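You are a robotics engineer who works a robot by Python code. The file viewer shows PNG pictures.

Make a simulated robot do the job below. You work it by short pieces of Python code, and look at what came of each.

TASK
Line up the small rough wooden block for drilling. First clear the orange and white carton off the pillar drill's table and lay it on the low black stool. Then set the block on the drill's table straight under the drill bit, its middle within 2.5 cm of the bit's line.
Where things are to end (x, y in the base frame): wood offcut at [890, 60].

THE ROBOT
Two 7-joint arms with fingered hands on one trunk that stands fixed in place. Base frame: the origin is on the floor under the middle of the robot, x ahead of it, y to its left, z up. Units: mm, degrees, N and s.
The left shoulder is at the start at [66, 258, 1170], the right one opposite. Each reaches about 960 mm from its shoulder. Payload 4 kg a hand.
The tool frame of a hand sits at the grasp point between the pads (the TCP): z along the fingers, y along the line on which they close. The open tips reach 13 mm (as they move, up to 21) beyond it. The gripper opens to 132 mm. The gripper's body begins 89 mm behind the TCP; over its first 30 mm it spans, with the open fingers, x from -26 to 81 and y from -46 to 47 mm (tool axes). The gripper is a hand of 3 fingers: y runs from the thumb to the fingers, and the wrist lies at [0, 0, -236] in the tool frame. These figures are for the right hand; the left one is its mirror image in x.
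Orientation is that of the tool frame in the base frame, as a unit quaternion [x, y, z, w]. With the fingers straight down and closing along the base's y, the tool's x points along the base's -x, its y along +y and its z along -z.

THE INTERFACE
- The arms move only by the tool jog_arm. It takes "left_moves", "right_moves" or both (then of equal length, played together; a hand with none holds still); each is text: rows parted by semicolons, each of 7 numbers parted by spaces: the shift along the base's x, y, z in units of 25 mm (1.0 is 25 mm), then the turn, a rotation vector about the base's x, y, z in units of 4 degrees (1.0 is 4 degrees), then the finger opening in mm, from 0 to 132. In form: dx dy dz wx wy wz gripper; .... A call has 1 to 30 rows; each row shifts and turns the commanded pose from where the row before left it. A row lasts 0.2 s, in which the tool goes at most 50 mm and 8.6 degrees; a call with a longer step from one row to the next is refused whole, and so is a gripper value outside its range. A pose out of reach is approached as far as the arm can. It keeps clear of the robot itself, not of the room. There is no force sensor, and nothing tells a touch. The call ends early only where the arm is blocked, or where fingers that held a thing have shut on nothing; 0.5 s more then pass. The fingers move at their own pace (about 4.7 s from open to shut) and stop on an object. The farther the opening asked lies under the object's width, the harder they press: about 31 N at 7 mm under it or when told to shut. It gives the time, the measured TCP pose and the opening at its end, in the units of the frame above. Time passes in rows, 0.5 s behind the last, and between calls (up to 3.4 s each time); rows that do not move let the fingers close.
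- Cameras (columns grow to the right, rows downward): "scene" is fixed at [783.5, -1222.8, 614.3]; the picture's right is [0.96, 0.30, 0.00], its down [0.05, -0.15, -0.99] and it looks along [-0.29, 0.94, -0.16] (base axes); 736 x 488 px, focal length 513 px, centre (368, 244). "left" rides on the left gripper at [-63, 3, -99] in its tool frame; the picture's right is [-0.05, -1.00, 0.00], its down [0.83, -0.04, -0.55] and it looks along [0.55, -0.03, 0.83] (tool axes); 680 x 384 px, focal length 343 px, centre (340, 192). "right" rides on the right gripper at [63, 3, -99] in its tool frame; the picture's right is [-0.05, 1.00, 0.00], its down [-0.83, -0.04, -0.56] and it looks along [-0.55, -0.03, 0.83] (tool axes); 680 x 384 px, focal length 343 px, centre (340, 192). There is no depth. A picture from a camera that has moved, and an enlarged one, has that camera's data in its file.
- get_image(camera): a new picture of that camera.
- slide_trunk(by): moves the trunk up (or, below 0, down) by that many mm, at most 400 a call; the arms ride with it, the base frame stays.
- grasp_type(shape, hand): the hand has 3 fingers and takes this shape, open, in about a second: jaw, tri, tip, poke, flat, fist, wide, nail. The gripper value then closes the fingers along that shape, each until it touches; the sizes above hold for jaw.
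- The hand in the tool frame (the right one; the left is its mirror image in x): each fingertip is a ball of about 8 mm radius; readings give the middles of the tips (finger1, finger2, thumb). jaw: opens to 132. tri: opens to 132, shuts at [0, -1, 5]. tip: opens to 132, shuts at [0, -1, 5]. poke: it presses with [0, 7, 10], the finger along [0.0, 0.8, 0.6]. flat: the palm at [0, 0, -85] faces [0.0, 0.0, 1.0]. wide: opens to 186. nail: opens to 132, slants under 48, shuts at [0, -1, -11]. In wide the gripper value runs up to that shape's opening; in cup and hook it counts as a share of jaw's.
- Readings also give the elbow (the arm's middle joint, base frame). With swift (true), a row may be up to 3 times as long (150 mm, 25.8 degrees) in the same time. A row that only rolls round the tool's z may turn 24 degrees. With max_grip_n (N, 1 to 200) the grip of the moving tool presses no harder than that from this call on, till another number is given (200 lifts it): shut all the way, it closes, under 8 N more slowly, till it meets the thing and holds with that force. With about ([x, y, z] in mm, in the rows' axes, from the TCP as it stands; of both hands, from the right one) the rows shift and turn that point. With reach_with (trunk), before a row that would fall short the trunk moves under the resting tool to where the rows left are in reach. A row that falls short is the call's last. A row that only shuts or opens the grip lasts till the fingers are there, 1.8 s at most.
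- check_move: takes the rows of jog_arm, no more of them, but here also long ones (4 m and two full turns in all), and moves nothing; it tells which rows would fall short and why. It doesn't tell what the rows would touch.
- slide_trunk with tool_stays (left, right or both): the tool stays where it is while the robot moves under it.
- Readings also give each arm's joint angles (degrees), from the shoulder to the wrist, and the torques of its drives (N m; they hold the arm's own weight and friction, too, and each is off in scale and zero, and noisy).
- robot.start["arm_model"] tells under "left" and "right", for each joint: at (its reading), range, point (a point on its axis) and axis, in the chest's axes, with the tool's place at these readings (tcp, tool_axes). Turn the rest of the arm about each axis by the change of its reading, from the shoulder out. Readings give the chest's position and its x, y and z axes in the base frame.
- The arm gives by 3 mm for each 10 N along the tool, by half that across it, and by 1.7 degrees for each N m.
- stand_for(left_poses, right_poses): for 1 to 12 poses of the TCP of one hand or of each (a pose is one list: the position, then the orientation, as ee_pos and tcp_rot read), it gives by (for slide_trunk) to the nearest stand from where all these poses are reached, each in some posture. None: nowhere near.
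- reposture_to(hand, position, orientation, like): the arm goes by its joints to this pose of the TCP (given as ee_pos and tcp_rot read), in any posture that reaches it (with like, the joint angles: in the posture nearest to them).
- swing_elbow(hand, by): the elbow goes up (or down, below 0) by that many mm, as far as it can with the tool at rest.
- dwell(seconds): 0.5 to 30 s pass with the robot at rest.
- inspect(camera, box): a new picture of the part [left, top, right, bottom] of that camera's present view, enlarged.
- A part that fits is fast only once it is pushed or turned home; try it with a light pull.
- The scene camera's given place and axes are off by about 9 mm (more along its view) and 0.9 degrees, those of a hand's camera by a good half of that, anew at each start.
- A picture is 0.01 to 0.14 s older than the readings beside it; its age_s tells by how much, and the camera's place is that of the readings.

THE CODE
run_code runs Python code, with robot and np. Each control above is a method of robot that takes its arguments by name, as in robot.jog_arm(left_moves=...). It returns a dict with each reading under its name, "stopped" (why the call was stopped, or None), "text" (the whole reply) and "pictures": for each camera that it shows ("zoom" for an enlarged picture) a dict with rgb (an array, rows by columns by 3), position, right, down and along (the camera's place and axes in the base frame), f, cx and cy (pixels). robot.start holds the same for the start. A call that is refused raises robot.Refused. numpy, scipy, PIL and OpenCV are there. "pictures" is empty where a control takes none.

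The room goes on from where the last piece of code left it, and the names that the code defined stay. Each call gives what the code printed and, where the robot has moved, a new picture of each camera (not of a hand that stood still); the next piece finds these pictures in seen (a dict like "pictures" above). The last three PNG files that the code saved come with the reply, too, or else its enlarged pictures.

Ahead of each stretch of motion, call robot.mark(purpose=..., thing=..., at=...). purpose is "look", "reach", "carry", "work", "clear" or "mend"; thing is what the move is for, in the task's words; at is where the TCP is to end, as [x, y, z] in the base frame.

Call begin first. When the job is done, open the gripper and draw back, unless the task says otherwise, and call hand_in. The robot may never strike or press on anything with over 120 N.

Request:
begin()

```text
The code runs in /workdir/runs/start0.
time_s: 0.0
left_ee_pos: [413.8, -13.1, 798.2]
left_tcp_rot: [0.0, 1.0, 0.001, -0.001]
left_width: 131.8
left_shape: jaw
left_fingertips: [[-11.9, 74.5, 5.4], [12.0, 74.0, 4.9], [0.0, -75.2, 4.0]]
left_joint angles: [43.7, 14.4, -64.9, 118.6, 40.9, -115.3, 169.7]
left_joint torques: [11.3, -2.62, 5.4, 7.06, -0.93, -0.04, 0.0]
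left_elbow: [264.5, 314.5, 897.6]
right_ee_pos: [448.1, -451.8, 781.9]
right_tcp_rot: [0.0, 1.0, 0.0, -0.001]
right_width: 132.0
right_shape: jaw
right_fingertips: [[11.8, 74.3, 4.7], [-11.7, 73.4, 5.3], [-0.3, -75.1, 4.0]]
right_joint angles: [19.5, 83.3, -31.0, 123.1, 72.4, -76.3, -52.5]
right_joint torques: [9.25, 13.22, 9.57, 2.34, -0.83, 0.03, -0.04]
right_elbow: [100.5, -596.2, 1118.5]
trunk travel left (down, up): [-205.0, 257.0]
chest position: [30.4, -1.9, 1175.5]
chest axes: [[0.9851, 0.0007, -0.1717], [-0.0004, 1.0, 0.0018], [0.1717, -0.0017, 0.9851]]
at 0 s; pictures: scene, right, left
```

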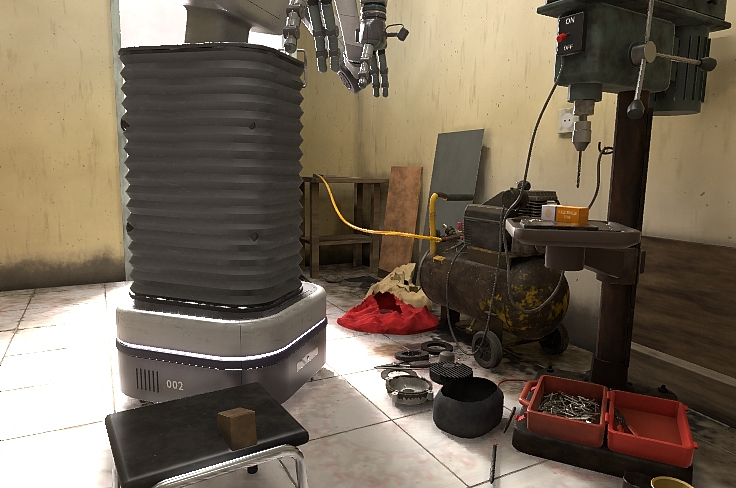

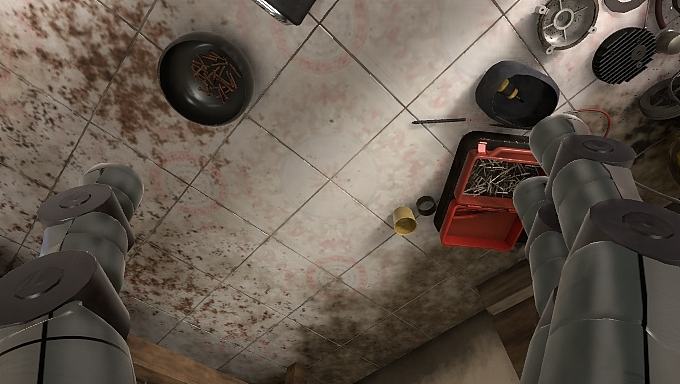

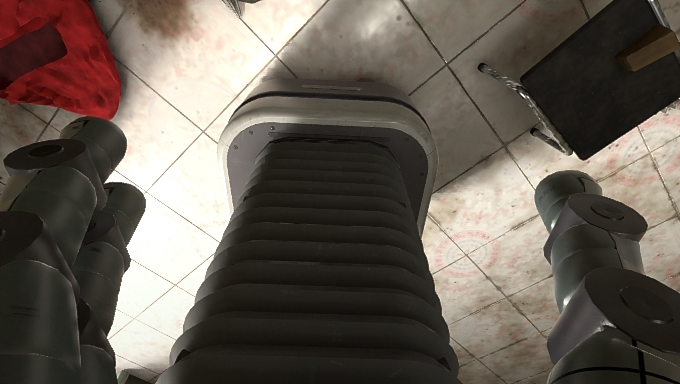

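```python
import pprint
s=robot.start
print(s.keys())
pprint.pprint(s['arm_model'])
for k,v in s['pictures'].items():
    print(k,{a:b for a,b in v.items() if a!='rgb'})
z1=robot.inspect(camera='scene',box=[490,140,670,280])
z2=robot.inspect(camera='scene',box=[90,360,330,488])
z3=robot.inspect(camera='left',box=[460,0,680,180])
print(z1['text'])
```

```text
dict_keys(['stopped', 'text', 'time_s', 'left_ee_pos', 'left_tcp_rot', 'left_width', 'left_shape', 'left_fingertips', 'left_joint angles', 'left_joint torques', 'left_elbow', 'right_ee_pos', 'right_tcp_rot', 'right_width', 'right_shape', 'right_fingertips', 'right_joint angles', 'right_joint torques', 'right_elbow', 'trunk travel left (down, up)', 'chest position', 'chest axes', 'pictures', 'arm_model'])
{'left': {'at': [43.69, 14.4, -64.88, 118.55, 40.94, -115.29, 169.72],
          'axis': [[-0.0003, -1.0, 0.0018],
                   [0.7208, 0.001, 0.6931],
                   [-0.6714, -0.2472, 0.6986],
                   [-0.5796, -0.4122, -0.7029],
                   [-0.0847, 0.8884, -0.4512],
                   [-0.9689, -0.179, -0.1706],
                   [-0.1739, 0.0027, 0.9848]],
          'point': [[36.2, 186.8, 0.1],
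                    [36.2, 260.3, 0.0],
                    [104.6, 285.5, -71.2],
                    [278.8, 316.6, -233.1],
                    [314.4, 204.4, -196.7],
                    [399.0, -8.9, -71.3],
                    [408.5, -9.0, -125.5]],
          'range': [[-66.0, 170.0],
                    [-23.0, 147.0],
                    [-147.0, 147.0],
                    [2.0, 144.0],
                    [-164.0, 164.0],
                    [-115.0, 115.0],
                    [-172.0, 172.0]],
          'slides': [False, False, False, False, False, False, False],
          'tcp': [440.1, -9.5, -304.1],
          'tool_axes': [[-0.9848, -0.0005, -0.1739],
                        [0.0, 1.0, -0.0027],
                        [0.1739, -0.0027, -0.9848]]},
 'right': {'at': [19.55, 83.29, -31.02, 123.06, 72.45, -76.26, -52.45],
           'axis': [[-0.0003, -1.0, 0.0018],
                    [-0.9413, -0.0003, -0.3376],
                    [0.0391, -0.9934, -0.1081],
                    [0.1976, -0.0984, 0.9753],
                    [0.7996, 0.5917, -0.1023],
                    [0.6003, -0.7925, 0.1076],
                    [0.1731, -0.0026, -0.9849]],
           'point': [[36.0, -182.5, 0.8],
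                     [36.0, -256.0, 0.9],
                     [40.0, -357.3, -10.1],
                     [80.2, -591.5, -41.9],
                     [193.3, -546.3, -60.3],
                     [434.9, -448.0, -79.2],
                     [444.4, -448.2, -133.3]],
           'range': [[-66.0, 170.0],
                     [-23.0, 147.0],
                     [-147.0, 147.0],
                     [2.0, 144.0],
                     [-164.0, 164.0],
                     [-115.0, 115.0],
                     [-172.0, 172.0]],
           'slides': [False, False, False, False, False, False, False],
           'tcp': [475.8, -448.7, -311.9],
           'tool_axes': [[-0.9849, -0.0005, -0.1731],
                         [-0.0001, 1.0, -0.0027],
                         [0.1731, -0.0026, -0.9849]]}}
scene {'position': array([  783.5, -1222.8,   614.3]), 'right': array([0.9554, 0.2952, 0.    ]), 'down': array([ 0.0458, -0.1482, -0.9879]), 'along': array([-0.2916,  0.9439, -0.1552]), 'f': 513.0, 'cx': 368.0, 'cy': 244.0, 'age_s': 0.081}
right {'position': array([ 385.9, -449.6,  879.9]), 'right': array([0.0516, 0.9987, 0.0019]), 'down': array([ 0.8312, -0.044 ,  0.5542]), 'along': array([ 0.5535, -0.0271, -0.8324]), 'f': 342.9, 'cx': 340.0, 'cy': 192.0, 'age_s': 0.035}
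left {'position': array([477.3,  -8.6, 896.6]), 'right': array([ 5.270e-02, -9.986e-01, -4.000e-04]), 'down': array([-0.8288, -0.044 ,  0.5578]), 'along': array([-0.557 , -0.0291, -0.83  ]), 'f': 342.9, 'cx': 340.0, 'cy': 192.0, 'age_s': 0.018}
3.49 times; it has an f, cx and cy of its own
at 0 s; pictures: 002_zoom.png, 003_zoom.png, 004_zoom.png
```

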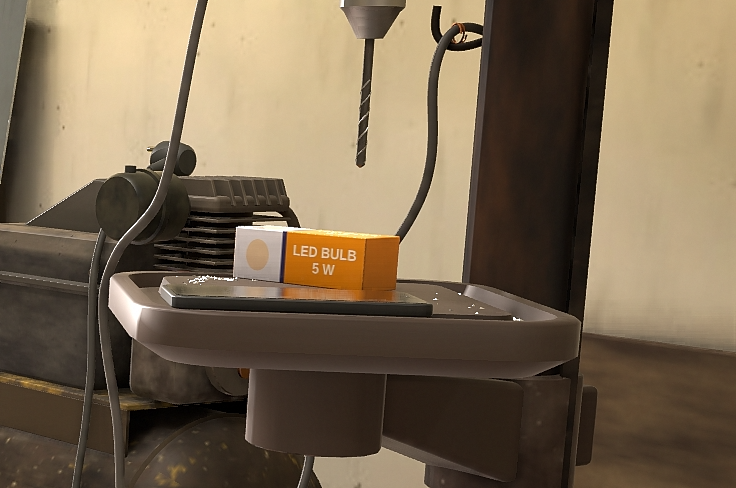

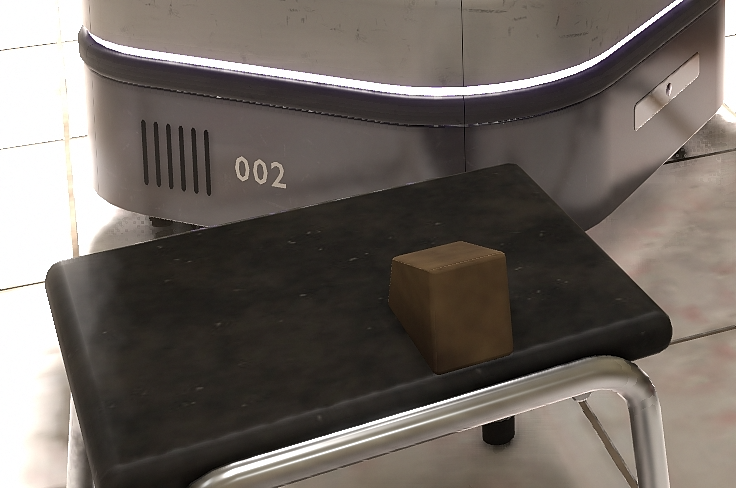

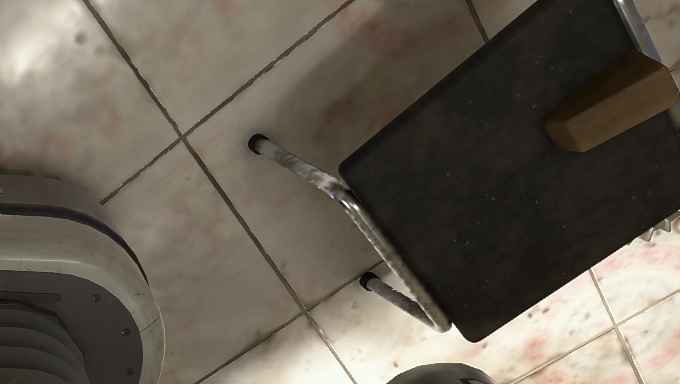

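```python
def ray(p,u,v):
    d=np.array(p['along'])+np.array(p['right'])*(u-p['cx'])/p['f']+np.array(p['down'])*(v-p['cy'])/p['f']
    return np.array(p['position'],float),d/np.linalg.norm(d)
def onz(p,u,v,z):
    o,d=ray(p,u,v); return o+d*(z-o[2])/d[2]
def ony(p,u,v,y):
    o,d=ray(p,u,v); return o+d*(y-o[1])/d[1]
def tri(*obs):
    A=np.zeros((3,3));b=np.zeros(3);R=[]
    for p,u,v in obs:
        o,d=ray(p,u,v);M=np.eye(3)-np.outer(d,d);A+=M;b+=M@o;R.append((o,M))
    x=np.linalg.solve(A,b)
    return x.round(1),[round(float(np.linalg.norm(M@(x-o))),1) for o,M in R]
def proj(p,x):
    d=np.array(x,float)-p['position']; z=d@p['along']
    return np.array([p['cx']+p['f']*(d@p['right'])/z,p['cy']+p['f']*(d@p['down'])/z])
np.set_printoptions(suppress=True,precision=2)
Z1=z1['pictures']['zoom'];Z2=z2['pictures']['zoom'];Z3=z3['pictures']['zoom']
S0=s['pictures']['scene'];R0=s['pictures']['right'];L0=s['pictures']['left']
print('bit tip',ony(Z1,360,167,60), 'chuck',ony(Z1,370,38,60))
print('stool corner far',tri((Z2,513,163),(Z3,474,342)))
print('stool corner left',tri((Z2,48,268),(Z3,339,169)))
a=robot.inspect(camera='scene',box=[520,170,640,250]);Z4=a['pictures']['zoom']
a=robot.inspect(camera='scene',box=[185,390,305,470]);Z5=a['pictures']['zoom']
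a=robot.inspect(camera='left',box=[580,15,680,85]);Z6=a['pictures']['zoom']
```

```text
bit tip [894.99  60.   558.28] chuck [896.12  60.   642.54]
stool corner far (array([ 263.9, -465.7,  277. ]), [89.9, 89.9])
stool corner left (array([ 183.1, -500.7,  126.2]), [114.2, 114.2])
at 0 s; pictures: 005_zoom.png, 006_zoom.png, 007_zoom.png
```

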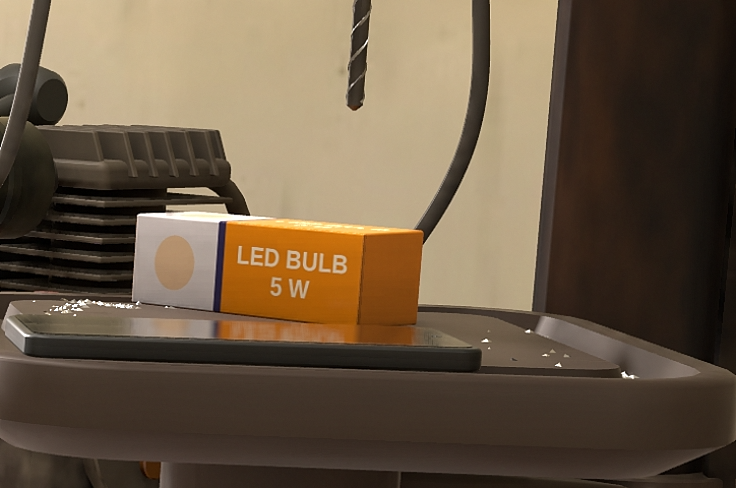

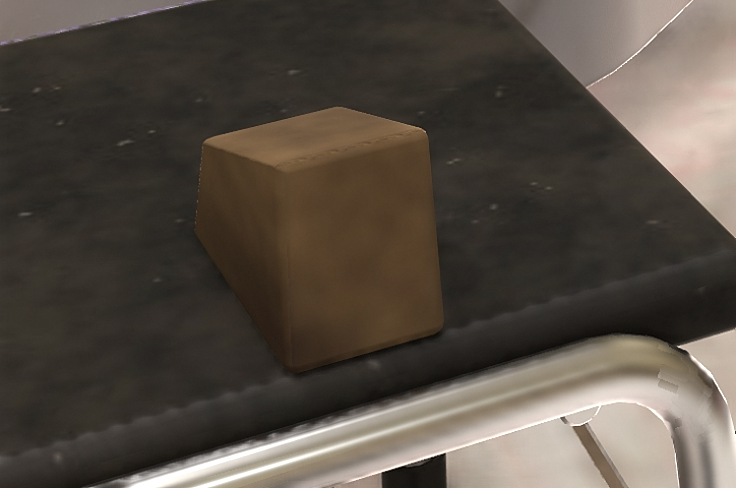

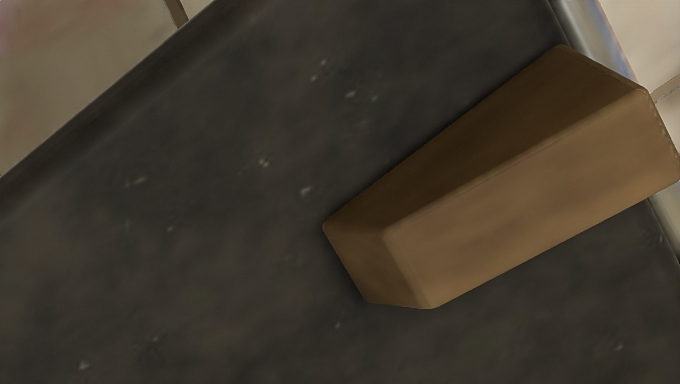

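```python
print('stool corner far',tri((Z2,513,163),(Z3,339,169)))
print('stool corner left',tri((Z2,48,268),(Z3,474,342)))
# block top corners
print('top far-right',tri((Z5,338,106),(Z6,383,231)))
print('top far-left',tri((Z5,204,141),(Z6,430,308)))
print('top near-right',tri((Z5,427,130),(Z6,645,91)))
print('bot near-right',tri((Z5,443,331),(Z6,562,44)))
print('bot far-left',tri((Z5,195,232),(Z6,367,302)))
for z in (225,235,245):
    print(z,[onz(Z2,*p,z).round() for p in [(513,163),(48,268),(672,325),(100,480)]])
    print(z,[onz(Z5,*p,z).round() for p in [(443,331),(291,373),(195,232)]],[onz(Z6,*p,z).round() for p in [(562,44),(322,226),(367,302)]])
for y in (0,30,60,90):
    print(y,[ony(Z4,*p,y).round() for p in [(137,213),(133,302),(364,235),(359,323),(423,231),(417,323)]])
a=robot.inspect(camera='scene',box=[480,0,736,300]);Z7=a['pictures']['zoom']
a=robot.inspect(camera='right',box=[200,0,400,112]);Z8=a['pictures']['zoom']
```

```text
stool corner far (array([ 298.8, -382.9,  193.4]), [0.4, 0.4])
stool corner left (array([ 128.4, -587.8,  198.9]), [1.6, 1.6])
top far-right (array([ 358.9, -545.8,  228. ]), [0.8, 0.8])
top far-left (array([ 336. , -573.8,  228.9]), [1.6, 1.6])
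top near-right (array([ 409. , -588.3,  249.8]), [1.8, 1.8])
bot near-right (array([ 415.9, -595.4,  201.9]), [1.4, 1.4])
bot far-left (array([ 331.1, -572.6,  202.4]), [1.6, 1.6])
225 [array([ 335., -446.,  225.]), array([ 172., -629.,  225.]), array([ 497., -586.,  225.]), array([ 327., -763.,  225.])]
225 [array([ 438., -631.,  225.]), array([ 414., -656.,  225.]), array([ 358., -609.,  225.])] [array([ 417., -577.,  225.]), array([ 358., -527.,  225.]), array([ 334., -555.,  225.])]
235 [array([ 346., -466.,  235.]), array([ 188., -644.,  235.]), array([ 505., -602.,  235.]), array([ 339., -774.,  235.])]
235 [array([ 447., -646.,  235.]), array([ 424., -671.,  235.]), array([ 369., -625.,  235.])] [array([ 418., -568.,  235.]), array([ 360., -519.,  235.]), array([ 337., -547.,  235.])]
245 [array([ 358., -486.,  245.]), array([ 203., -659.,  245.]), array([ 512., -619.,  245.]), array([ 350., -786.,  245.])]
245 [array([ 456., -661.,  245.]), array([ 433., -686.,  245.]), array([ 380., -640.,  245.])] [array([ 419., -560.,  245.]), array([ 362., -512.,  245.]), array([ 339., -539.,  245.])]
0 [array([817.,   0., 522.]), array([818.,   0., 489.]), array([896.,   0., 516.]), array([896.,   0., 483.]), array([916.,   0., 517.]), array([916.,   0., 484.])]
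30 [array([818.,  30., 519.]), array([818.,  30., 485.]), array([899.,  30., 513.]), array([899.,  30., 480.]), array([919.,  30., 515.]), array([919.,  30., 481.])]
60 [array([819.,  60., 517.]), array([819.,  60., 482.]), array([901.,  60., 511.]), array([902.,  60., 477.]), array([922.,  60., 513.]), array([922.,  60., 478.])]
90 [array([820.,  90., 515.]), array([820.,  90., 479.]), array([904.,  90., 508.]), array([904.,  90., 474.]), array([925.,  90., 510.]), array([925.,  90., 474.])]
at 0 s; pictures: 008_zoom.png, 009_zoom.png
```

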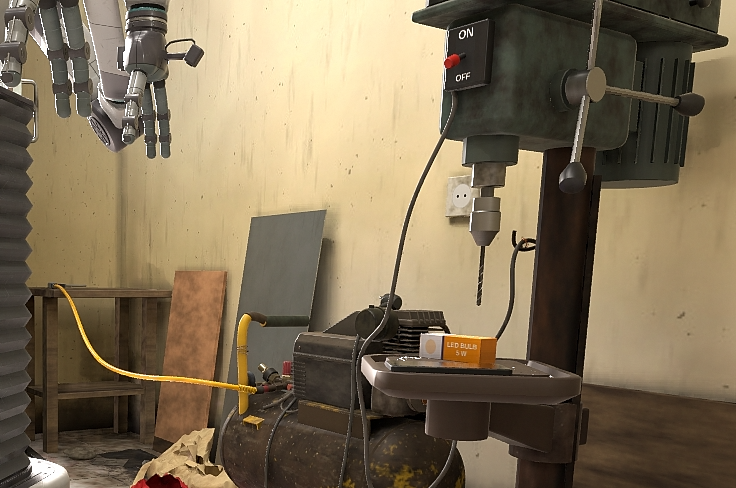

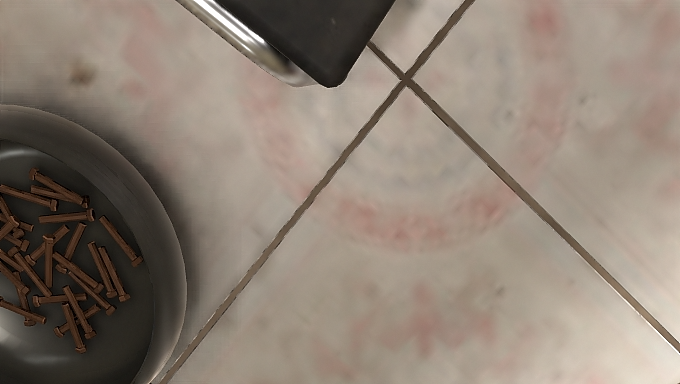

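```python
from scipy.spatial.transform import Rotation as Rot
def ori(az,pitch,camup=True,hand='right'):
    a=np.radians(az);p=np.radians(pitch)
    z=np.array([np.cos(a)*np.cos(p),np.sin(a)*np.cos(p),-np.sin(p)])
    up=np.array([np.cos(a)*np.sin(p),np.sin(a)*np.sin(p),np.cos(p)])
    x=up if (camup==(hand=='right')) else -up
    return Rot.from_matrix(np.c_[x,np.cross(z,x),z])
def pose(p,R): return [float(v) for v in list(p)+list(R.as_quat())]
for hand in ('right','left'):
  for az in (-40,-20,0,20,40,60):
    for pitch in (20,35,50):
        out=[]
        for cu in (True,False):
            try:
                r=robot.stand_for(**{hand+'_poses':[pose([870,50,500],ori(az,pitch,cu,hand))]})
                out.append(r.get('by'))
            except robot.Refused as e: out.append(str(e))
        print(hand,az,pitch,out)
print(r['text'])
```

```text
right -40 20 [None, None]
right -40 35 [None, None]
right -40 50 [None, None]
right -20 20 [None, None]
right -20 35 [None, None]
right -20 50 [None, None]
right 0 20 [-200.0, -200.0]
right 0 35 [-200.0, -200.0]
right 0 50 [-200.0, -200.0]
right 20 20 [-200.0, -200.0]
right 20 35 [-200.0, -200.0]
right 20 50 [-200.0, -200.0]
right 40 20 [-200.0, -200.0]
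right 40 35 [-200.0, -200.0]
right 40 50 [-200.0, -200.0]
right 60 20 [-200.0, -200.0]
right 60 35 [-200.0, -200.0]
right 60 50 [-200.0, -200.0]
left -40 20 [-200.0, -200.0]
left -40 35 [-200.0, -200.0]
left -40 50 [-200.0, -200.0]
left -20 20 [-200.0, -200.0]
left -20 35 [-200.0, -200.0]
left -20 50 [-200.0, -200.0]
left 0 20 [-200.0, -200.0]
left 0 35 [-200.0, -200.0]
left 0 50 [-200.0, -200.0]
left 20 20 [-200.0, -200.0]
left 20 35 [-200.0, -200.0]
left 20 50 [-200.0, -200.0]
left 40 20 [None, None]
left 40 35 [None, None]
left 40 50 [None, None]
left 60 20 [None, None]
left 60 35 [None, None]
left 60 50 [None, None]
by: None
at 0 s; pictures: scene
```

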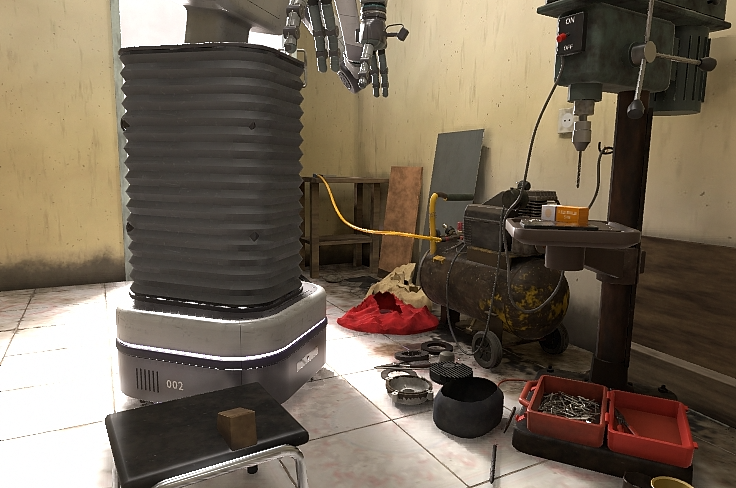

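```python
for p,az,pitch in [([375,-580,220],-40,90),([375,-580,220],-40,60),([375,-580,220],-40,45),([375,-580,220],-40,35),([375,-580,220],-40,25),([250,-540,220],-40,45),([250,-540,220],-40,35),([330,-460,220],-40,45),([330,-460,220],-40,35),([870,50,500],20,70),([870,50,500],20,90),([870,50,500],-20,70),([950,50,500],20,40),([1000,50,500],20,40)]:
    r=robot.stand_for(right_poses=[pose(p,ori(az,pitch))]); print(p,az,pitch,r.get('by'))
a=robot.inspect(camera='right',box=[400,100,680,384]);Z9=a['pictures']['zoom']
a=robot.inspect(camera='scene',box=[460,240,736,488]);Z10=a['pictures']['zoom']
a=robot.inspect(camera='scene',box=[470,0,650,120]);Z11=a['pictures']['zoom']
```

```text
[375, -580, 220] -40 90 -200.0
[375, -580, 220] -40 60 -200.0
[375, -580, 220] -40 45 -200.0
[375, -580, 220] -40 35 -200.0
[375, -580, 220] -40 25 -200.0
[250, -540, 220] -40 45 -200.0
[250, -540, 220] -40 35 -200.0
[330, -460, 220] -40 45 -200.0
[330, -460, 220] -40 35 -200.0
[870, 50, 500] 20 70 None
[870, 50, 500] 20 90 None
[870, 50, 500] -20 70 None
[950, 50, 500] 20 40 None
[1000, 50, 500] 20 40 None
at 0 s; pictures: scene, 097_zoom.png, 098_zoom.png, 099_zoom.png
```

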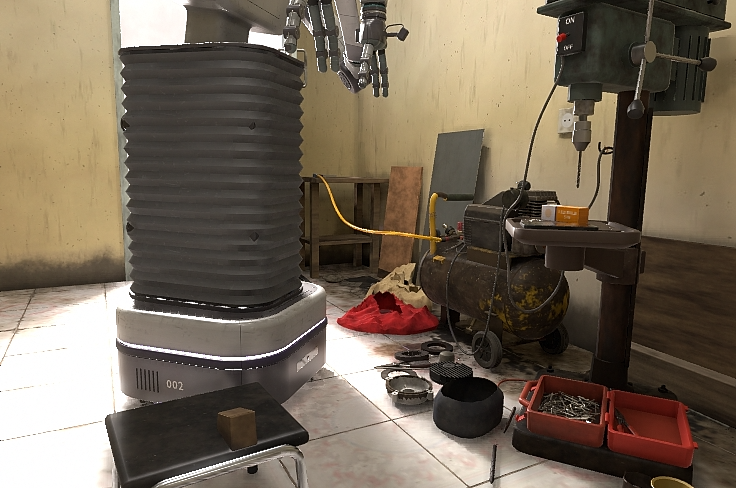

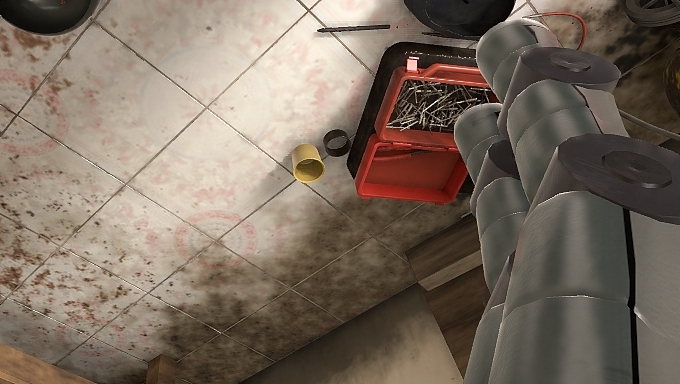

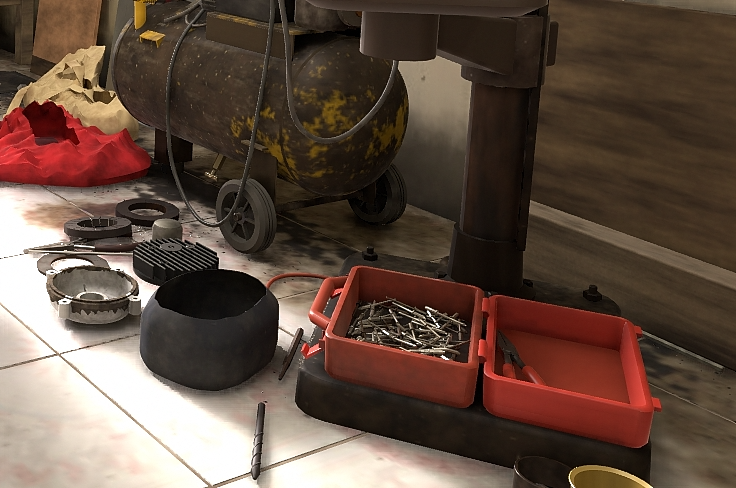

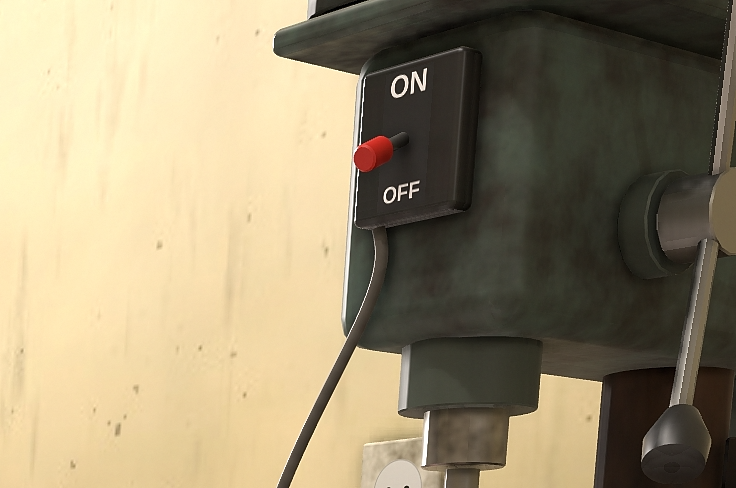

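```python
print('column base',[onz(Z10,488,285,z).round() for z in (30,50,70)])
for z in (470,478,486):
    print(z,'table',[onz(Z1,*p,z).round()[:2] for p in [(110,275),(140,308),(535,323),(580,318),(490,286),(140,271)]])
    print(z,'carton',[onz(Z4,*p,z).round()[:2] for p in [(133,302),(359,326),(417,324)]], [onz(Z4,*p,z+35).round()[:2] for p in [(137,213),(364,235),(423,231),(195,211)]])
    print(z,'phone',[onz(Z4,*p,z+8).round()[:2] for p in [(5,316),(28,337),(480,349),(425,327)]])
print('tile',onz(R0,330,179,0),onz(R0,406,107,0),onz(R0,247,116,0))
```

```text
column base [array([1019.,  206.,   30.]), array([1011.,  157.,   50.]), array([1003.,  108.,   70.])]
470 table [array([734., 169.]), array([760., -31.]), array([991., -36.]), array([1021.,   -3.]), array([996., 173.]), array([755., 205.])]
470 carton [array([823., 181.]), array([907., 114.]), array([929., 128.])] [array([823., 220.]), array([908., 130.]), array([933., 158.]), array([848., 239.])]
470 phone [array([772.,  35.]), array([781., -33.]), array([934., -23.]), array([923.,  44.])]
478 table [array([736.,  92.]), array([762., -98.]), array([ 979., -102.]), array([1008.,  -70.]), array([984.,  96.]), array([756., 126.])]
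478 carton [array([820., 103.]), array([900.,  40.]), array([921.,  53.])] [array([820., 115.]), array([899.,  31.]), array([922.,  57.]), array([843., 132.])]
478 phone [array([773., -39.]), array([ 781., -103.]), array([925., -94.]), array([915., -31.])]
486 table [array([739.,  14.]), array([ 763., -164.]), array([ 968., -168.]), array([ 995., -138.]), array([973.,  18.]), array([758.,  47.])]
486 carton [array([818.,  25.]), array([893., -34.]), array([913., -22.])] [array([818.,   9.]), array([890., -68.]), array([911., -44.]), array([839.,  25.])]
486 phone [array([ 773., -112.]), array([ 781., -173.]), array([ 917., -164.]), array([ 907., -105.])]
tile [ 922.5  -505.85    0.  ] [ 710.29 -289.82    0.  ] [ 712.98 -714.94    0.  ]
at 0 s; pictures: none, as the robot has not moved
```

```python
robot.mark(purpose='reach',thing='orange and white carton',at=[448,-452,582])
r=robot.slide_trunk(by=-200)
print(r['text'])
```

```text
time_s: 3.0
left_ee_pos: [378.2, -11.5, 464.3]
left_tcp_rot: [0.0, 0.987, 0.001, -0.158]
left_width: 131.8
left_shape: jaw
left_fingertips: [[-11.9, 74.5, 5.4], [12.0, 74.0, 4.9], [0.0, -75.2, 4.0]]
left_joint angles: [47.0, 15.5, -66.8, 121.2, 42.4, -115.6, 172.9]
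left_joint torques: [6.74, -2.4, 3.13, 9.02, -0.58, 0.02, -0.13]
left_elbow: [281.9, 323.8, 598.5]
right_ee_pos: [447.5, -451.5, 584.0]
right_tcp_rot: [0.001, 1.0, 0.003, 0.001]
right_width: 132.0
right_shape: jaw
right_fingertips: [[11.8, 74.3, 4.7], [-11.7, 73.4, 5.3], [-0.3, -75.1, 4.0]]
right_joint angles: [37.0, 122.6, -39.5, 143.7, 86.7, -45.8, -48.5]
right_joint torques: [5.65, 12.1, 6.51, -0.18, -0.58, -0.02, 0.03]
right_elbow: [177.9, -553.6, 1085.8]
trunk travel left (down, up): [-5.0, 457.0]
chest position: [143.3, -2.0, 933.7]
chest axes: [[0.8619, 0.0008, -0.5071], [0.0001, 1.0, 0.0018], [0.5071, -0.0016, 0.8619]]
the left hand was carried 37.0 mm aside
at 3 s; pictures: scene, right, left
```

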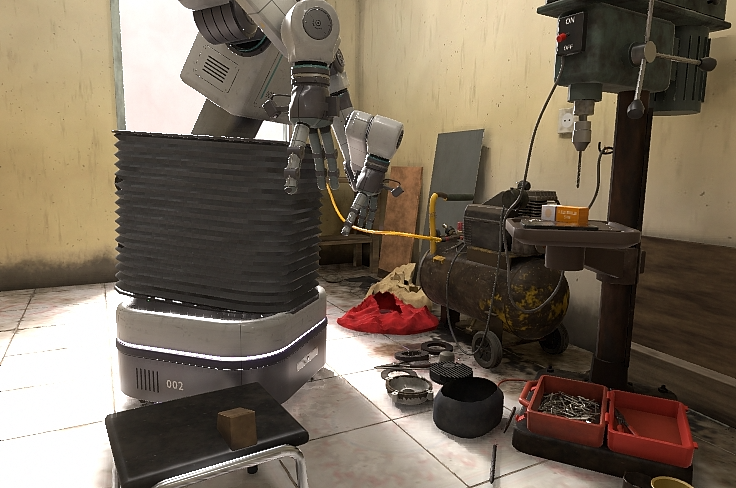

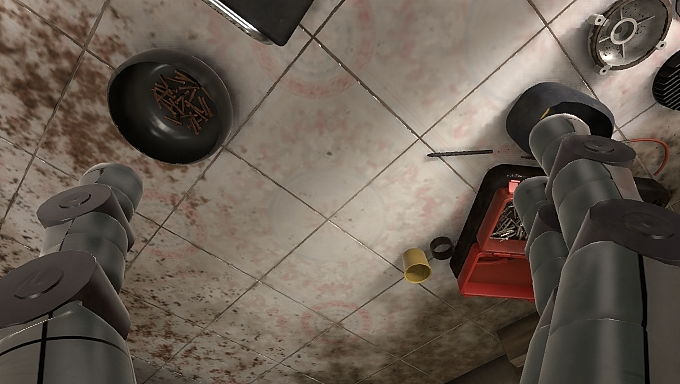

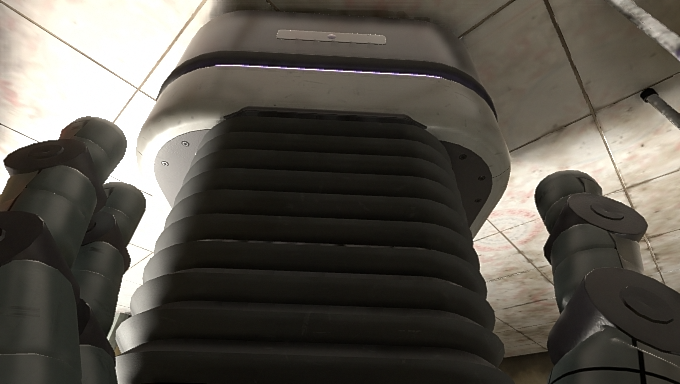

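```python
from PIL import Image, ImageDraw
import cv2
cab_scene=[(557,80),(548,100),(538,122),(531,145),(526,170),(522,190),(516,203),(507,212),(503,225),(505,250),(508,280),(512,302),(525,312),(540,309),(555,292),(563,272)]
cs=np.array(cab_scene,float)
t=np.linspace(0,len(cs)-1,300);cc=np.c_[np.interp(t,range(len(cs)),cs[:,0]),np.interp(t,range(len(cs)),cs[:,1])]
for q in [(628,114),(650,126),(678,138)]:
    res=[tri((S0,*c),(Z9,*q)) for c in cc]
    e=np.array([x[1][0] for x in res])
    for i in range(1,len(e)-1):
        if e[i]<e[i-1] and e[i]<=e[i+1] and e[i]<10: print(q,cc[i].round(),res[i])
Image.fromarray(Z9['rgb'][40:220,520:680]).resize((640,720),Image.LANCZOS).save('c.png')
AM=s['arm_model']['right']
def fk(q,rd):
    T=np.eye(4);pts=[]
    for i in range(7):
        p=np.array(AM['point'][i]);pts.append((T@np.r_[p,1])[:3])
        R=Rot.from_rotvec(np.array(AM['axis'][i])*np.radians(q[i]-AM['at'][i])).as_matrix()
        M=np.eye(4);M[:3,:3]=R;M[:3,3]=p-R@p;T=T@M
    C=np.array(rd['chest axes']).T;c=np.array(rd['chest position'])
    return c+C@(T@np.r_[AM['tcp'],1])[:3],C@T[:3,:3]@np.array(AM['tool_axes']).T,[c+C@p for p in pts]
print(fk(r['right_joint angles'],r))
a=robot.inspect(camera='scene',box=[240,0,460,250])
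```

```text
(628, 114) [507. 267.] (array([744.1,  76.8, 358.6]), [0.5, 0.5])
(628, 114) [541. 307.] (array([835.3, 210.3, 226.8]), [0.1, 0.1])
(650, 126) [505. 252.] (array([738.6,  74.6, 396.3]), [0.1, 0.1])
(650, 126) [548. 300.] (array([852.7, 243.8, 240.6]), [0.6, 0.6])
(678, 138) [504. 239.] (array([734.7,  81.7, 427.8]), [0.3, 0.3])
(678, 138) [554. 293.] (array([870.7, 289.1, 251.1]), [0.6, 0.6])
(array([ 445.69, -450.29,  588.15]), array([[-1.  ,  0.  ,  0.01],
       [ 0.  ,  1.  ,  0.  ],
       [-0.01,  0.  , -1.  ]]), [array([ 174.72, -184.47,  915.81]), array([ 174.77, -257.97,  915.76]), array([ 168.41, -343.87,  970.35]), array([ 179.71, -554.91, 1083.54]), array([ 264.07, -522.67,  999.77]), array([ 444.28, -450.79,  824.42]), array([ 444.6 , -450.71,  769.49])])
at 3 s; pictures: c.png
```

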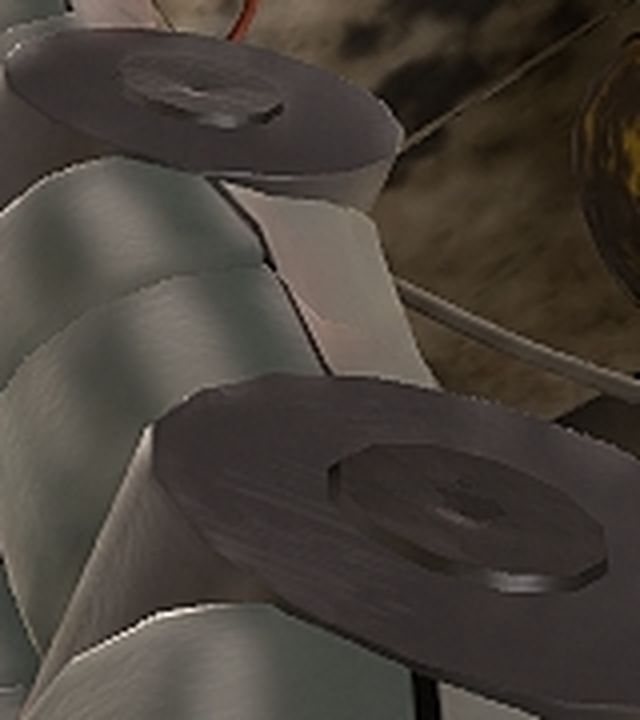

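```python
from scipy.spatial.transform import Slerp
from scipy.interpolate import PchipInterpolator
cur=r
def curpose():
    return np.array(cur['right_ee_pos'],float),Rot.from_quat(cur['right_tcp_rot'])
def plan(wps,g0,step=38,astep=7,start=None,ease=True):
    # wps: list of (pos,Rot,grip)
    p0,R0_=start or curpose()
    P=[p0]+[np.array(w[0],float) for w in wps];Rs=[R0_]+[w[1] for w in wps];G=[g0]+[w[2] for w in wps]
    d=[max(np.linalg.norm(P[i+1]-P[i])/step,np.degrees((Rs[i+1]*Rs[i].inv()).magnitude())/astep,1e-3) for i in range(len(wps))]
    T=np.r_[0,np.cumsum(d)]
    fp=PchipInterpolator(T,np.array(P));fr=Slerp(T,Rot.concatenate(Rs))
    n=max(1,int(np.ceil(T[-1])))
    while True:
        u=np.linspace(0,1,n+1)
        if ease and n>3:
            w=np.ones(n);w[0]=w[-1]=0.5;u=np.r_[0,np.cumsum(w)]/w.sum()
        ts=np.clip(u*T[-1],0,T[-1]);pp=fp(ts);rr=fr(ts);gg=np.interp(ts,T,G)
        dp=np.diff(pp,axis=0);dr=np.degrees((rr[1:]*rr[:-1].inv()).as_rotvec())
        if np.linalg.norm(dp,axis=1).max()<49 and np.linalg.norm(dr,axis=1).max()<8.4: break
        n+=1
    rows='; '.join(' '.join('%.4f'%v for v in list(dp[i]/25)+list(dr[i]/4))+' %.1f'%gg[i+1] for i in range(n))
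    plan.last=(pp,rr)
    return rows
def go(rows,**k):
    global cur
    cur=robot.jog_arm(right_moves=rows,**k)
    print('stopped',cur['stopped'])
    print('\n'.join(l for l in cur['text'].split('\n') if not l.startswith('left_')))
    return cur
rows=plan([([685,-185,615],ori(52,8),132)],132)
print(len(rows.split(';')))
pp,rr=plan.last
for p,R in list(zip(pp,rr))[::3]: print(p.round(),R.apply([0,0,1]),(p+R.apply([0,0,-236])).round())
print(robot.check_move(right_moves=rows)['text'])
```

```text
21
[ 448. -452.  584.] [ 0.    0.01 -1.  ] [ 447. -453.  820.]
[ 477. -418.  588.] [-0.07  0.21 -0.98] [ 493. -467.  818.]
[ 513. -378.  593.] [-0.09  0.44 -0.89] [ 534. -483.  803.]
[ 548. -338.  597.] [-0.04  0.65 -0.76] [ 557. -492.  776.]
[ 584. -298.  602.] [ 0.08  0.8  -0.59] [ 565. -488.  741.]
[ 620. -258.  606.] [ 0.25  0.88 -0.41] [ 561. -465.  703.]
[ 655. -218.  611.] [ 0.45  0.86 -0.25] [ 550. -421.  670.]
[ 685. -185.  615.] [ 0.61  0.78 -0.14] [ 541. -369.  648.]
every row is in reach
right fingertips at the last pose, as now bent (base frame): [[748.0, -225.0, 627.0], [746.0, -227.0, 604.0], [628.0, -136.0, 616.0]]
at 3 s; pictures: scene
```

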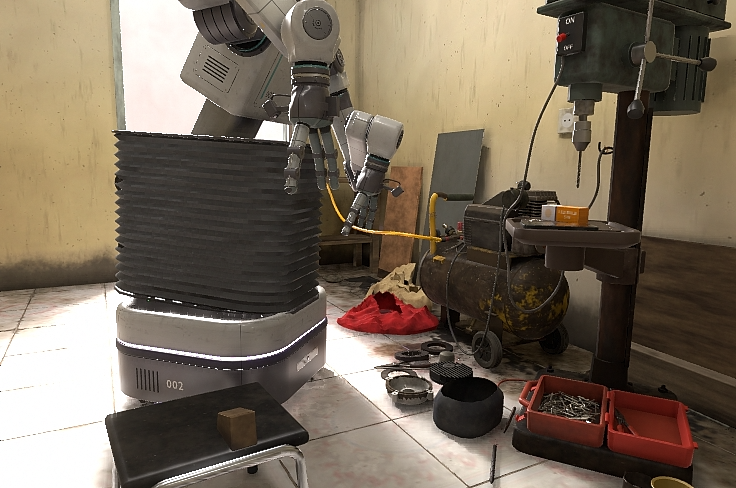

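```python
robot.mark(purpose='reach',thing='orange and white carton',at=[685,-185,615])
c=go(rows)
print(c['pictures'].keys())
```

```text
stopped None
time_s: 7.7
right_ee_pos: [686.6, -186.4, 614.4]
right_tcp_rot: [0.675, 0.334, 0.59, -0.292]
right_width: 132.0
right_shape: jaw
right_fingertips: [[11.8, 74.3, 4.7], [-11.7, 73.4, 5.3], [-0.3, -75.1, 4.0]]
right_joint angles: [37.0, 63.5, -27.6, 117.7, 132.9, -16.0, 12.7]
right_joint torques: [10.35, 10.29, 9.15, 5.41, 0.03, 0.11, -0.07]
right_elbow: [222.1, -560.5, 753.7]
right joints allow a turn about the tool's z of: [180.0, -200.0]
trunk travel left (down, up): [-5.0, 457.0]
chest position: [144.7, -1.8, 932.4]
chest axes: [[0.8613, 0.0007, -0.508], [0.0001, 1.0, 0.0015], [0.508, -0.0013, 0.8613]]
dict_keys([])
at 8 s; pictures: scene, right
```

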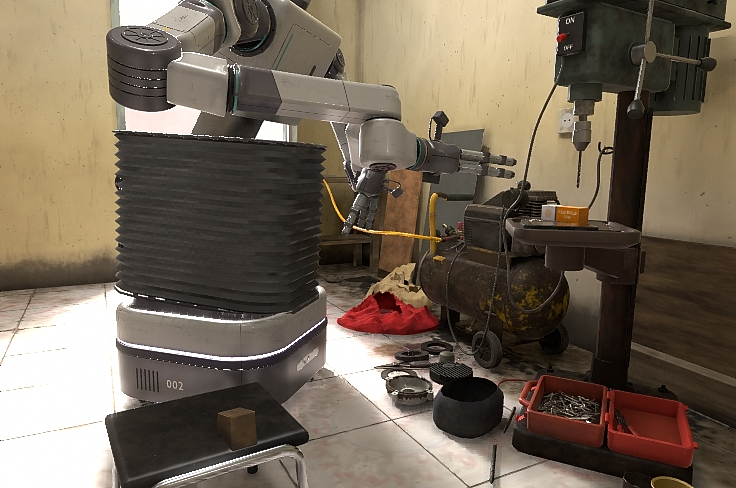

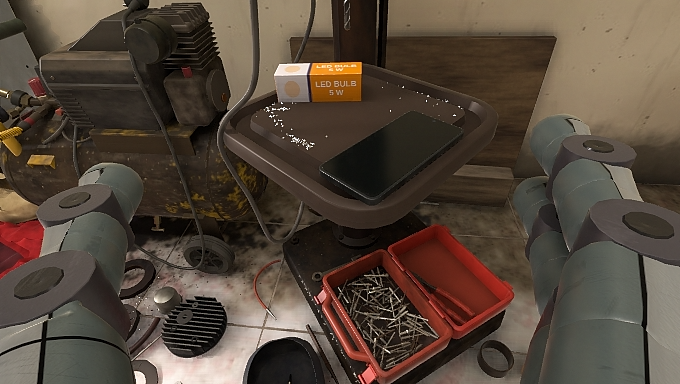

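```python
R1=seen['right'];S1=seen['scene']
a=robot.inspect(camera='right',box=[210,0,430,124]);Z12=a['pictures']['zoom']
a=robot.inspect(camera='right',box=[190,40,520,226]);Z13=a['pictures']['zoom']
a=robot.inspect(camera='scene',box=[410,100,560,200]);Z14=a['pictures']['zoom']
```

```text
at 8 s; pictures: 108_zoom.png, 109_zoom.png, 110_zoom.png
```

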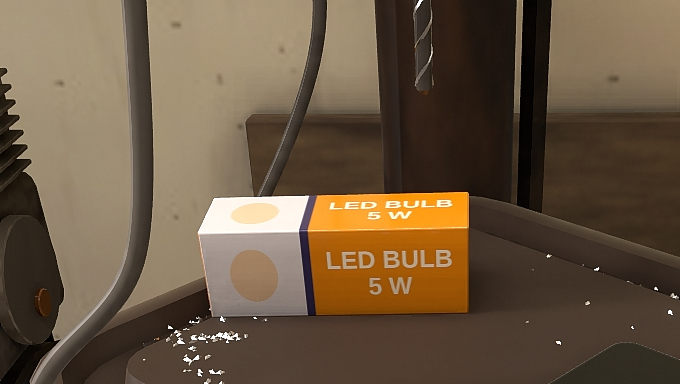

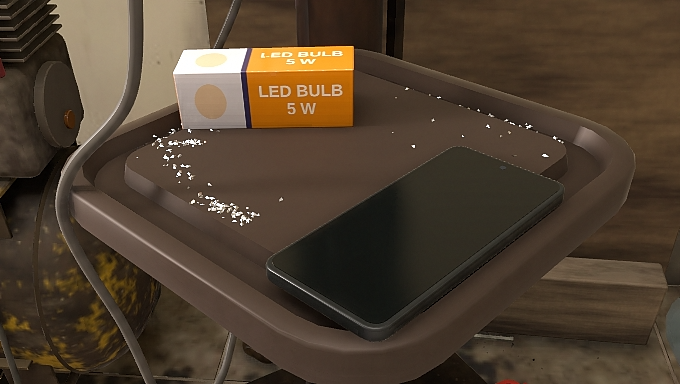

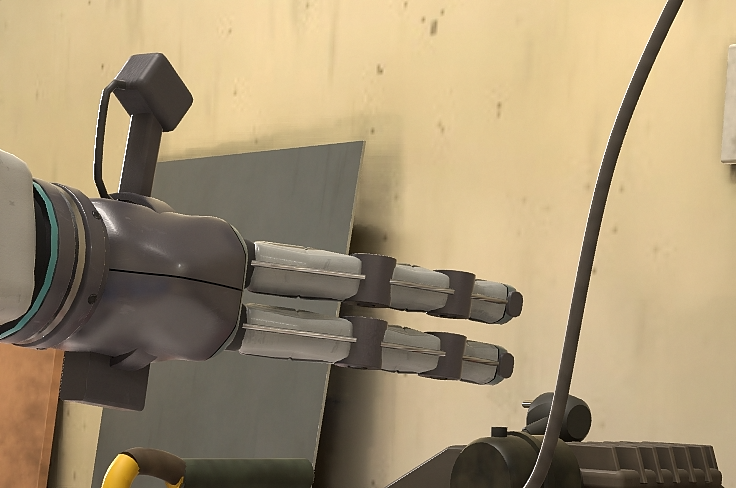

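```python
print('top front L',tri((Z4,137,213),(Z12,198,234)))
print('top front R',tri((Z4,364,235),(Z12,469,228)))
print('top back R',tri((Z4,423,231),(Z12,468,192)))
print('bot front L',tri((Z4,133,302),(Z12,212,317)))
print('bot front R',tri((Z4,359,329),(Z12,468,312)))
print('bit',tri((Z4,355,110),(Z12,425,95)))
print('phone',tri((Z4,5,316),(Z13,268,262)),tri((Z4,28,337),(Z13,374,325)),tri((Z4,480,349),(Z13,562,186)))
for z in (474,478,482):
    print(z,[onz(Z12,*p,z).round(1)[:2] for p in [(212,317),(468,312)]],[onz(Z12,*p,z+35).round(1)[:2] for p in [(198,234),(469,228),(468,192),(213,198)]])
# calibrate scene with the fingertips
p,R=curpose()
for f in cur['right_fingertips']: print(proj(Z14,p+R.apply(f)),proj(R1,p+R.apply(f)))
print('cam',proj(Z14,R1['position']))
cs=np.array([(676,0),(645,62),(622,125),(600,200),(583,275),(568,350),(556,420),(545,460),(530,486)],float)
t=np.linspace(0,len(cs)-1,300);cc=np.c_[np.interp(t,range(len(cs)),cs[:,0]),np.interp(t,range(len(cs)),cs[:,1])]
for q in [(135,0),(139,80),(142,160),(138,240),(125,290),(85,335)]:
    res=[tri((Z14,*c),(Z12,*q)) for c in cc]
    e=np.array([x[1][0] for x in res]);i=e.argmin();print(q,cc[i].round(),res[i])
```

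```text
top front L (array([822.2, 136. , 512.8]), [1.8, 1.8])
top front R (array([902.7,  57.6, 513.5]), [3.1, 3.1])
top back R (array([926.5,  86. , 513.6]), [3.4, 3.4])
bot front L (array([822.3, 136.8, 475.5]), [1.3, 1.3])
bot front R (array([903.1,  59. , 476.9]), [2.6, 2.6])
bit (array([898.4,  77.8, 560.5]), [3.6, 3.6])
phone (array([773.6, -30.7, 486.1]), [1.4, 1.4]) (array([782.1, -96.6, 486.1]), [1.3, 1.3]) (array([928. , -81.1, 486.1]), [1.8, 1.8])
474 [array([825.4, 141.4]), array([911. ,  66.6])] [array([829. , 147.8]), array([915.6,  70.8]), array([941. , 101.2]), array([854.4, 178.7])]
478 [array([821.8, 134. ]), array([905.9,  60.5])] [array([824.7, 138.8]), array([909.3,  63.5]), array([934.2,  93.2]), array([849.5, 169. ])]
482 [array([818.3, 126.5]), array([900.7,  54.5])] [array([820.3, 129.8]), array([903.1,  56.2]), array([927.4,  85.2]), array([844.7, 159.3])]
[487.37 279.8 ] [562.64 134.65]
[478.44 342.13] [539.64 192.52]
[201.98 311.33] [132.61 186.27]
cam [172.45 105.08]
(135, 0) [578. 300.] (array([782.3,  63.7, 618.7]), [0.1, 0.1])
(139, 80) [569. 344.] (array([779.1,  64.8, 597.4]), [0.2, 0.2])
(142, 160) [560. 395.] (array([776.3,  68.7, 572.9]), [0.1, 0.1])
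(138, 240) [548. 449.] (array([771.5,  74.5, 546.2]), [0.1, 0.1])
(125, 290) [532. 483.] (array([764.5,  78.7, 529. ]), [0.1, 0.1])
(85, 335) [530. 486.] (array([756. ,  85.7, 520.9]), [9.7, 9.7])
at 8 s; pictures: none, as the robot has not moved
```

```python
import os
print(sorted(os.listdir('.'))[-25:])
a=robot.inspect(camera='scene',box=[470,140,530,180]);Z15=a['pictures']['zoom']
a=robot.inspect(camera='right',box=[470,100,680,220]);Z16=a['pictures']['zoom']
a=robot.inspect(camera='right',box=[20,130,230,250]);Z17=a['pictures']['zoom']
def draw(P,pts,name,rad=None):
    im=Image.fromarray(P['rgb']);d=ImageDraw.Draw(im)
    for x in pts:
        u,v=proj(P,x);rr_=3 if rad is None else rad*P['f']/((np.array(x)-P['position'])@P['along'])
        d.ellipse([u-rr_,v-rr_,u+rr_,v+rr_],outline=(255,0,0))
    im.save(name)
tips=[p+R.apply(f) for f in cur['right_fingertips']]
draw(Z15,tips,'a.png',8);draw(Z16,tips,'b.png',8);draw(Z17,tips,'c.png',8)
```

```text
['.link', '.mark', '.new', '.shown', 'c.png', 'now.json', 'pics', 'printed.txt']
at 8 s; pictures: a.png, b.png, c.png
```

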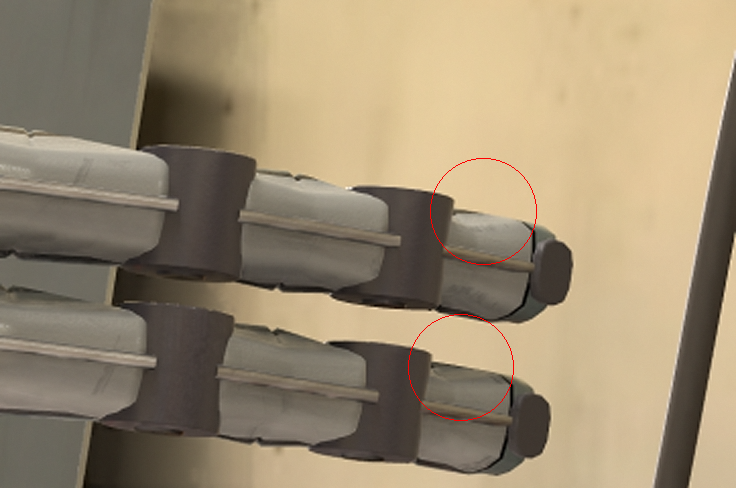

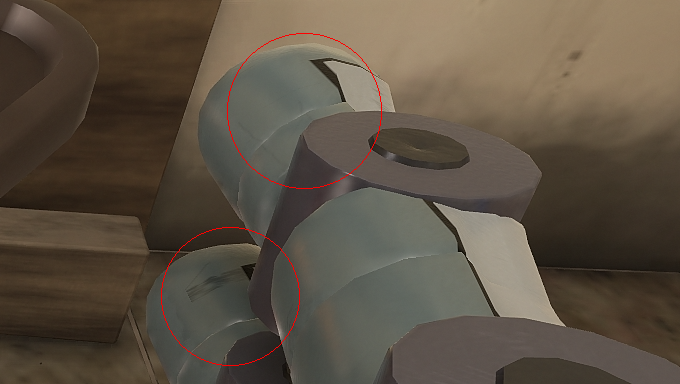

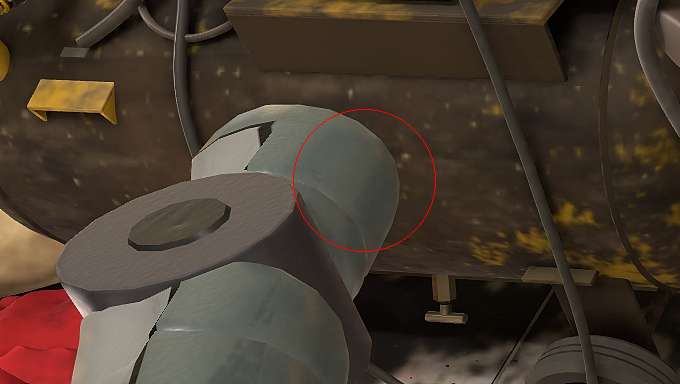

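```python
from scipy.optimize import least_squares
def corr(P,x):
    # x: dpos(3, cam axes), drot(3 deg, cam axes)
    B=np.c_[P['right'],P['down'],P['along']]
    B2=B@Rot.from_rotvec(np.radians(x[3:6])).as_matrix()
    Q=dict(P);Q['position']=np.array(P['position'])+B@x[:3];Q['right'],Q['down'],Q['along']=B2.T
    return Q
pts={
'tfl':[('s',Z4,137,213),('r',Z12,198,234)],
'tfr':[('s',Z4,364,235),('r',Z12,469,228)],
'tbr':[('s',Z4,423,231),('r',Z12,468,192)],
'bfl':[('s',Z4,133,302),('r',Z12,212,317)],
'bit':[('s',Z4,355,110),('r',Z12,425,95)],
'ph1':[('s',Z4,5,316),('r',Z13,268,262)],
'b1':[('s',Z5,338,106),('l',Z6,383,231)],
'b2':[('s',Z5,204,141),('l',Z6,430,308)],
'b3':[('s',Z5,427,130),('l',Z6,645,91)],
'b4':[('s',Z5,443,331),('l',Z6,562,44)],
'b5':[('s',Z5,195,232),('l',Z6,367,302)],
'dr1':[('s',Z10,262,403),('r',Z9,389,27)],
'dr2':[('s',Z10,255,478),('r',Z9,317,31)],
}
known=[('s',Z15,510,270,tips[0]),('s',Z15,488,422,tips[1]),('r',Z16,278,122,tips[0]),('r',Z16,216,312,tips[1]),('r',Z17,326,180,tips[2])]
pri={'dr1':[(2,5,2)],'dr2':[(2,5,2)],'bit':[(0,890,6),(1,60,6)]}
def ba():
    global CAL,PT
    names=list(pts);x0=np.r_[np.zeros(18),np.concatenate([tri(*[o[1:] for o in pts[n]])[0] for n in names])]
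    ix={'s':0,'r':6,'l':12}
    sig=np.r_[5,5,8,.55,.55,.55,[3,3,4,.35,.35,.35]*2]
    def f(x):
        res=list(x[:18]/sig)
        def e(c,P,u,v,X,s0):
            o,d=ray(corr(P,x[ix[c]:ix[c]+6]),u,v);w=X-o;dist=w@d
            return (w-d*dist)/np.hypot(s0,dist*0.001)
        for i,n in enumerate(names):
            X=x[18+3*i:21+3*i]
            for c,P,u,v in pts[n]: res+=list(e(c,P,u,v,X,0.8))
            for k,m,sg in pri.get(n,[]): res.append((X[k]-m)/sg)
        for c,P,u,v,X in known: res+=list(e(c,P,u,v,X,1.5))
        return np.array(res)
    o=least_squares(f,x0);CAL={c:o.x[i:i+6] for c,i in ix.items()};PT={n:o.x[18+3*i:21+3*i] for i,n in enumerate(names)}
    print('cost',o.cost,CAL)
    for n in names: print(n,PT[n].round(1))
ba()
d=PT['tfr']-PT['tfl'];print(np.linalg.norm(d),np.degrees(np.arctan2(d[1],d[0])));d=PT['tbr']-PT['tfr'];print(np.linalg.norm(d),np.degrees(np.arctan2(d[1],d[0])))
print('centre',(PT['tfl']+PT['tbr'])/2)
```

```text
cost 4.540255023323363 {'s': array([-1.66, -2.4 , -1.45,  0.15, -0.01, -0.84]), 'r': array([ 2.33, -0.18,  1.1 ,  0.31,  0.15, -0.16]), 'l': array([-0.23, -0.83, -0.2 ,  0.14, -0.02, -0.16])}
tfl [817.1 114.9 524.7]
tfr [897.   44.5 524.7]
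tbr [920.4  72.3 525. ]
bfl [817.8 117.  488.3]
bit [891.7  62.5 570.7]
ph1 [771.  -42.5 497.5]
b1 [ 361.4 -543.8  228.3]
b2 [ 338.6 -572.2  228.8]
b3 [ 411.3 -586.1  250.3]
b4 [ 418.7 -592.9  202.4]
b5 [ 334.  -570.9  202.3]
dr1 [ 745.8 -127.5    5.8]
dr2 [ 747.7 -269.6    4.8]
106.53476039078454 -41.384553503735226
36.31424409424754 50.01279984118554
centre [868.74  93.6  524.83]
at 8 s; pictures: none, as the robot has not moved
```

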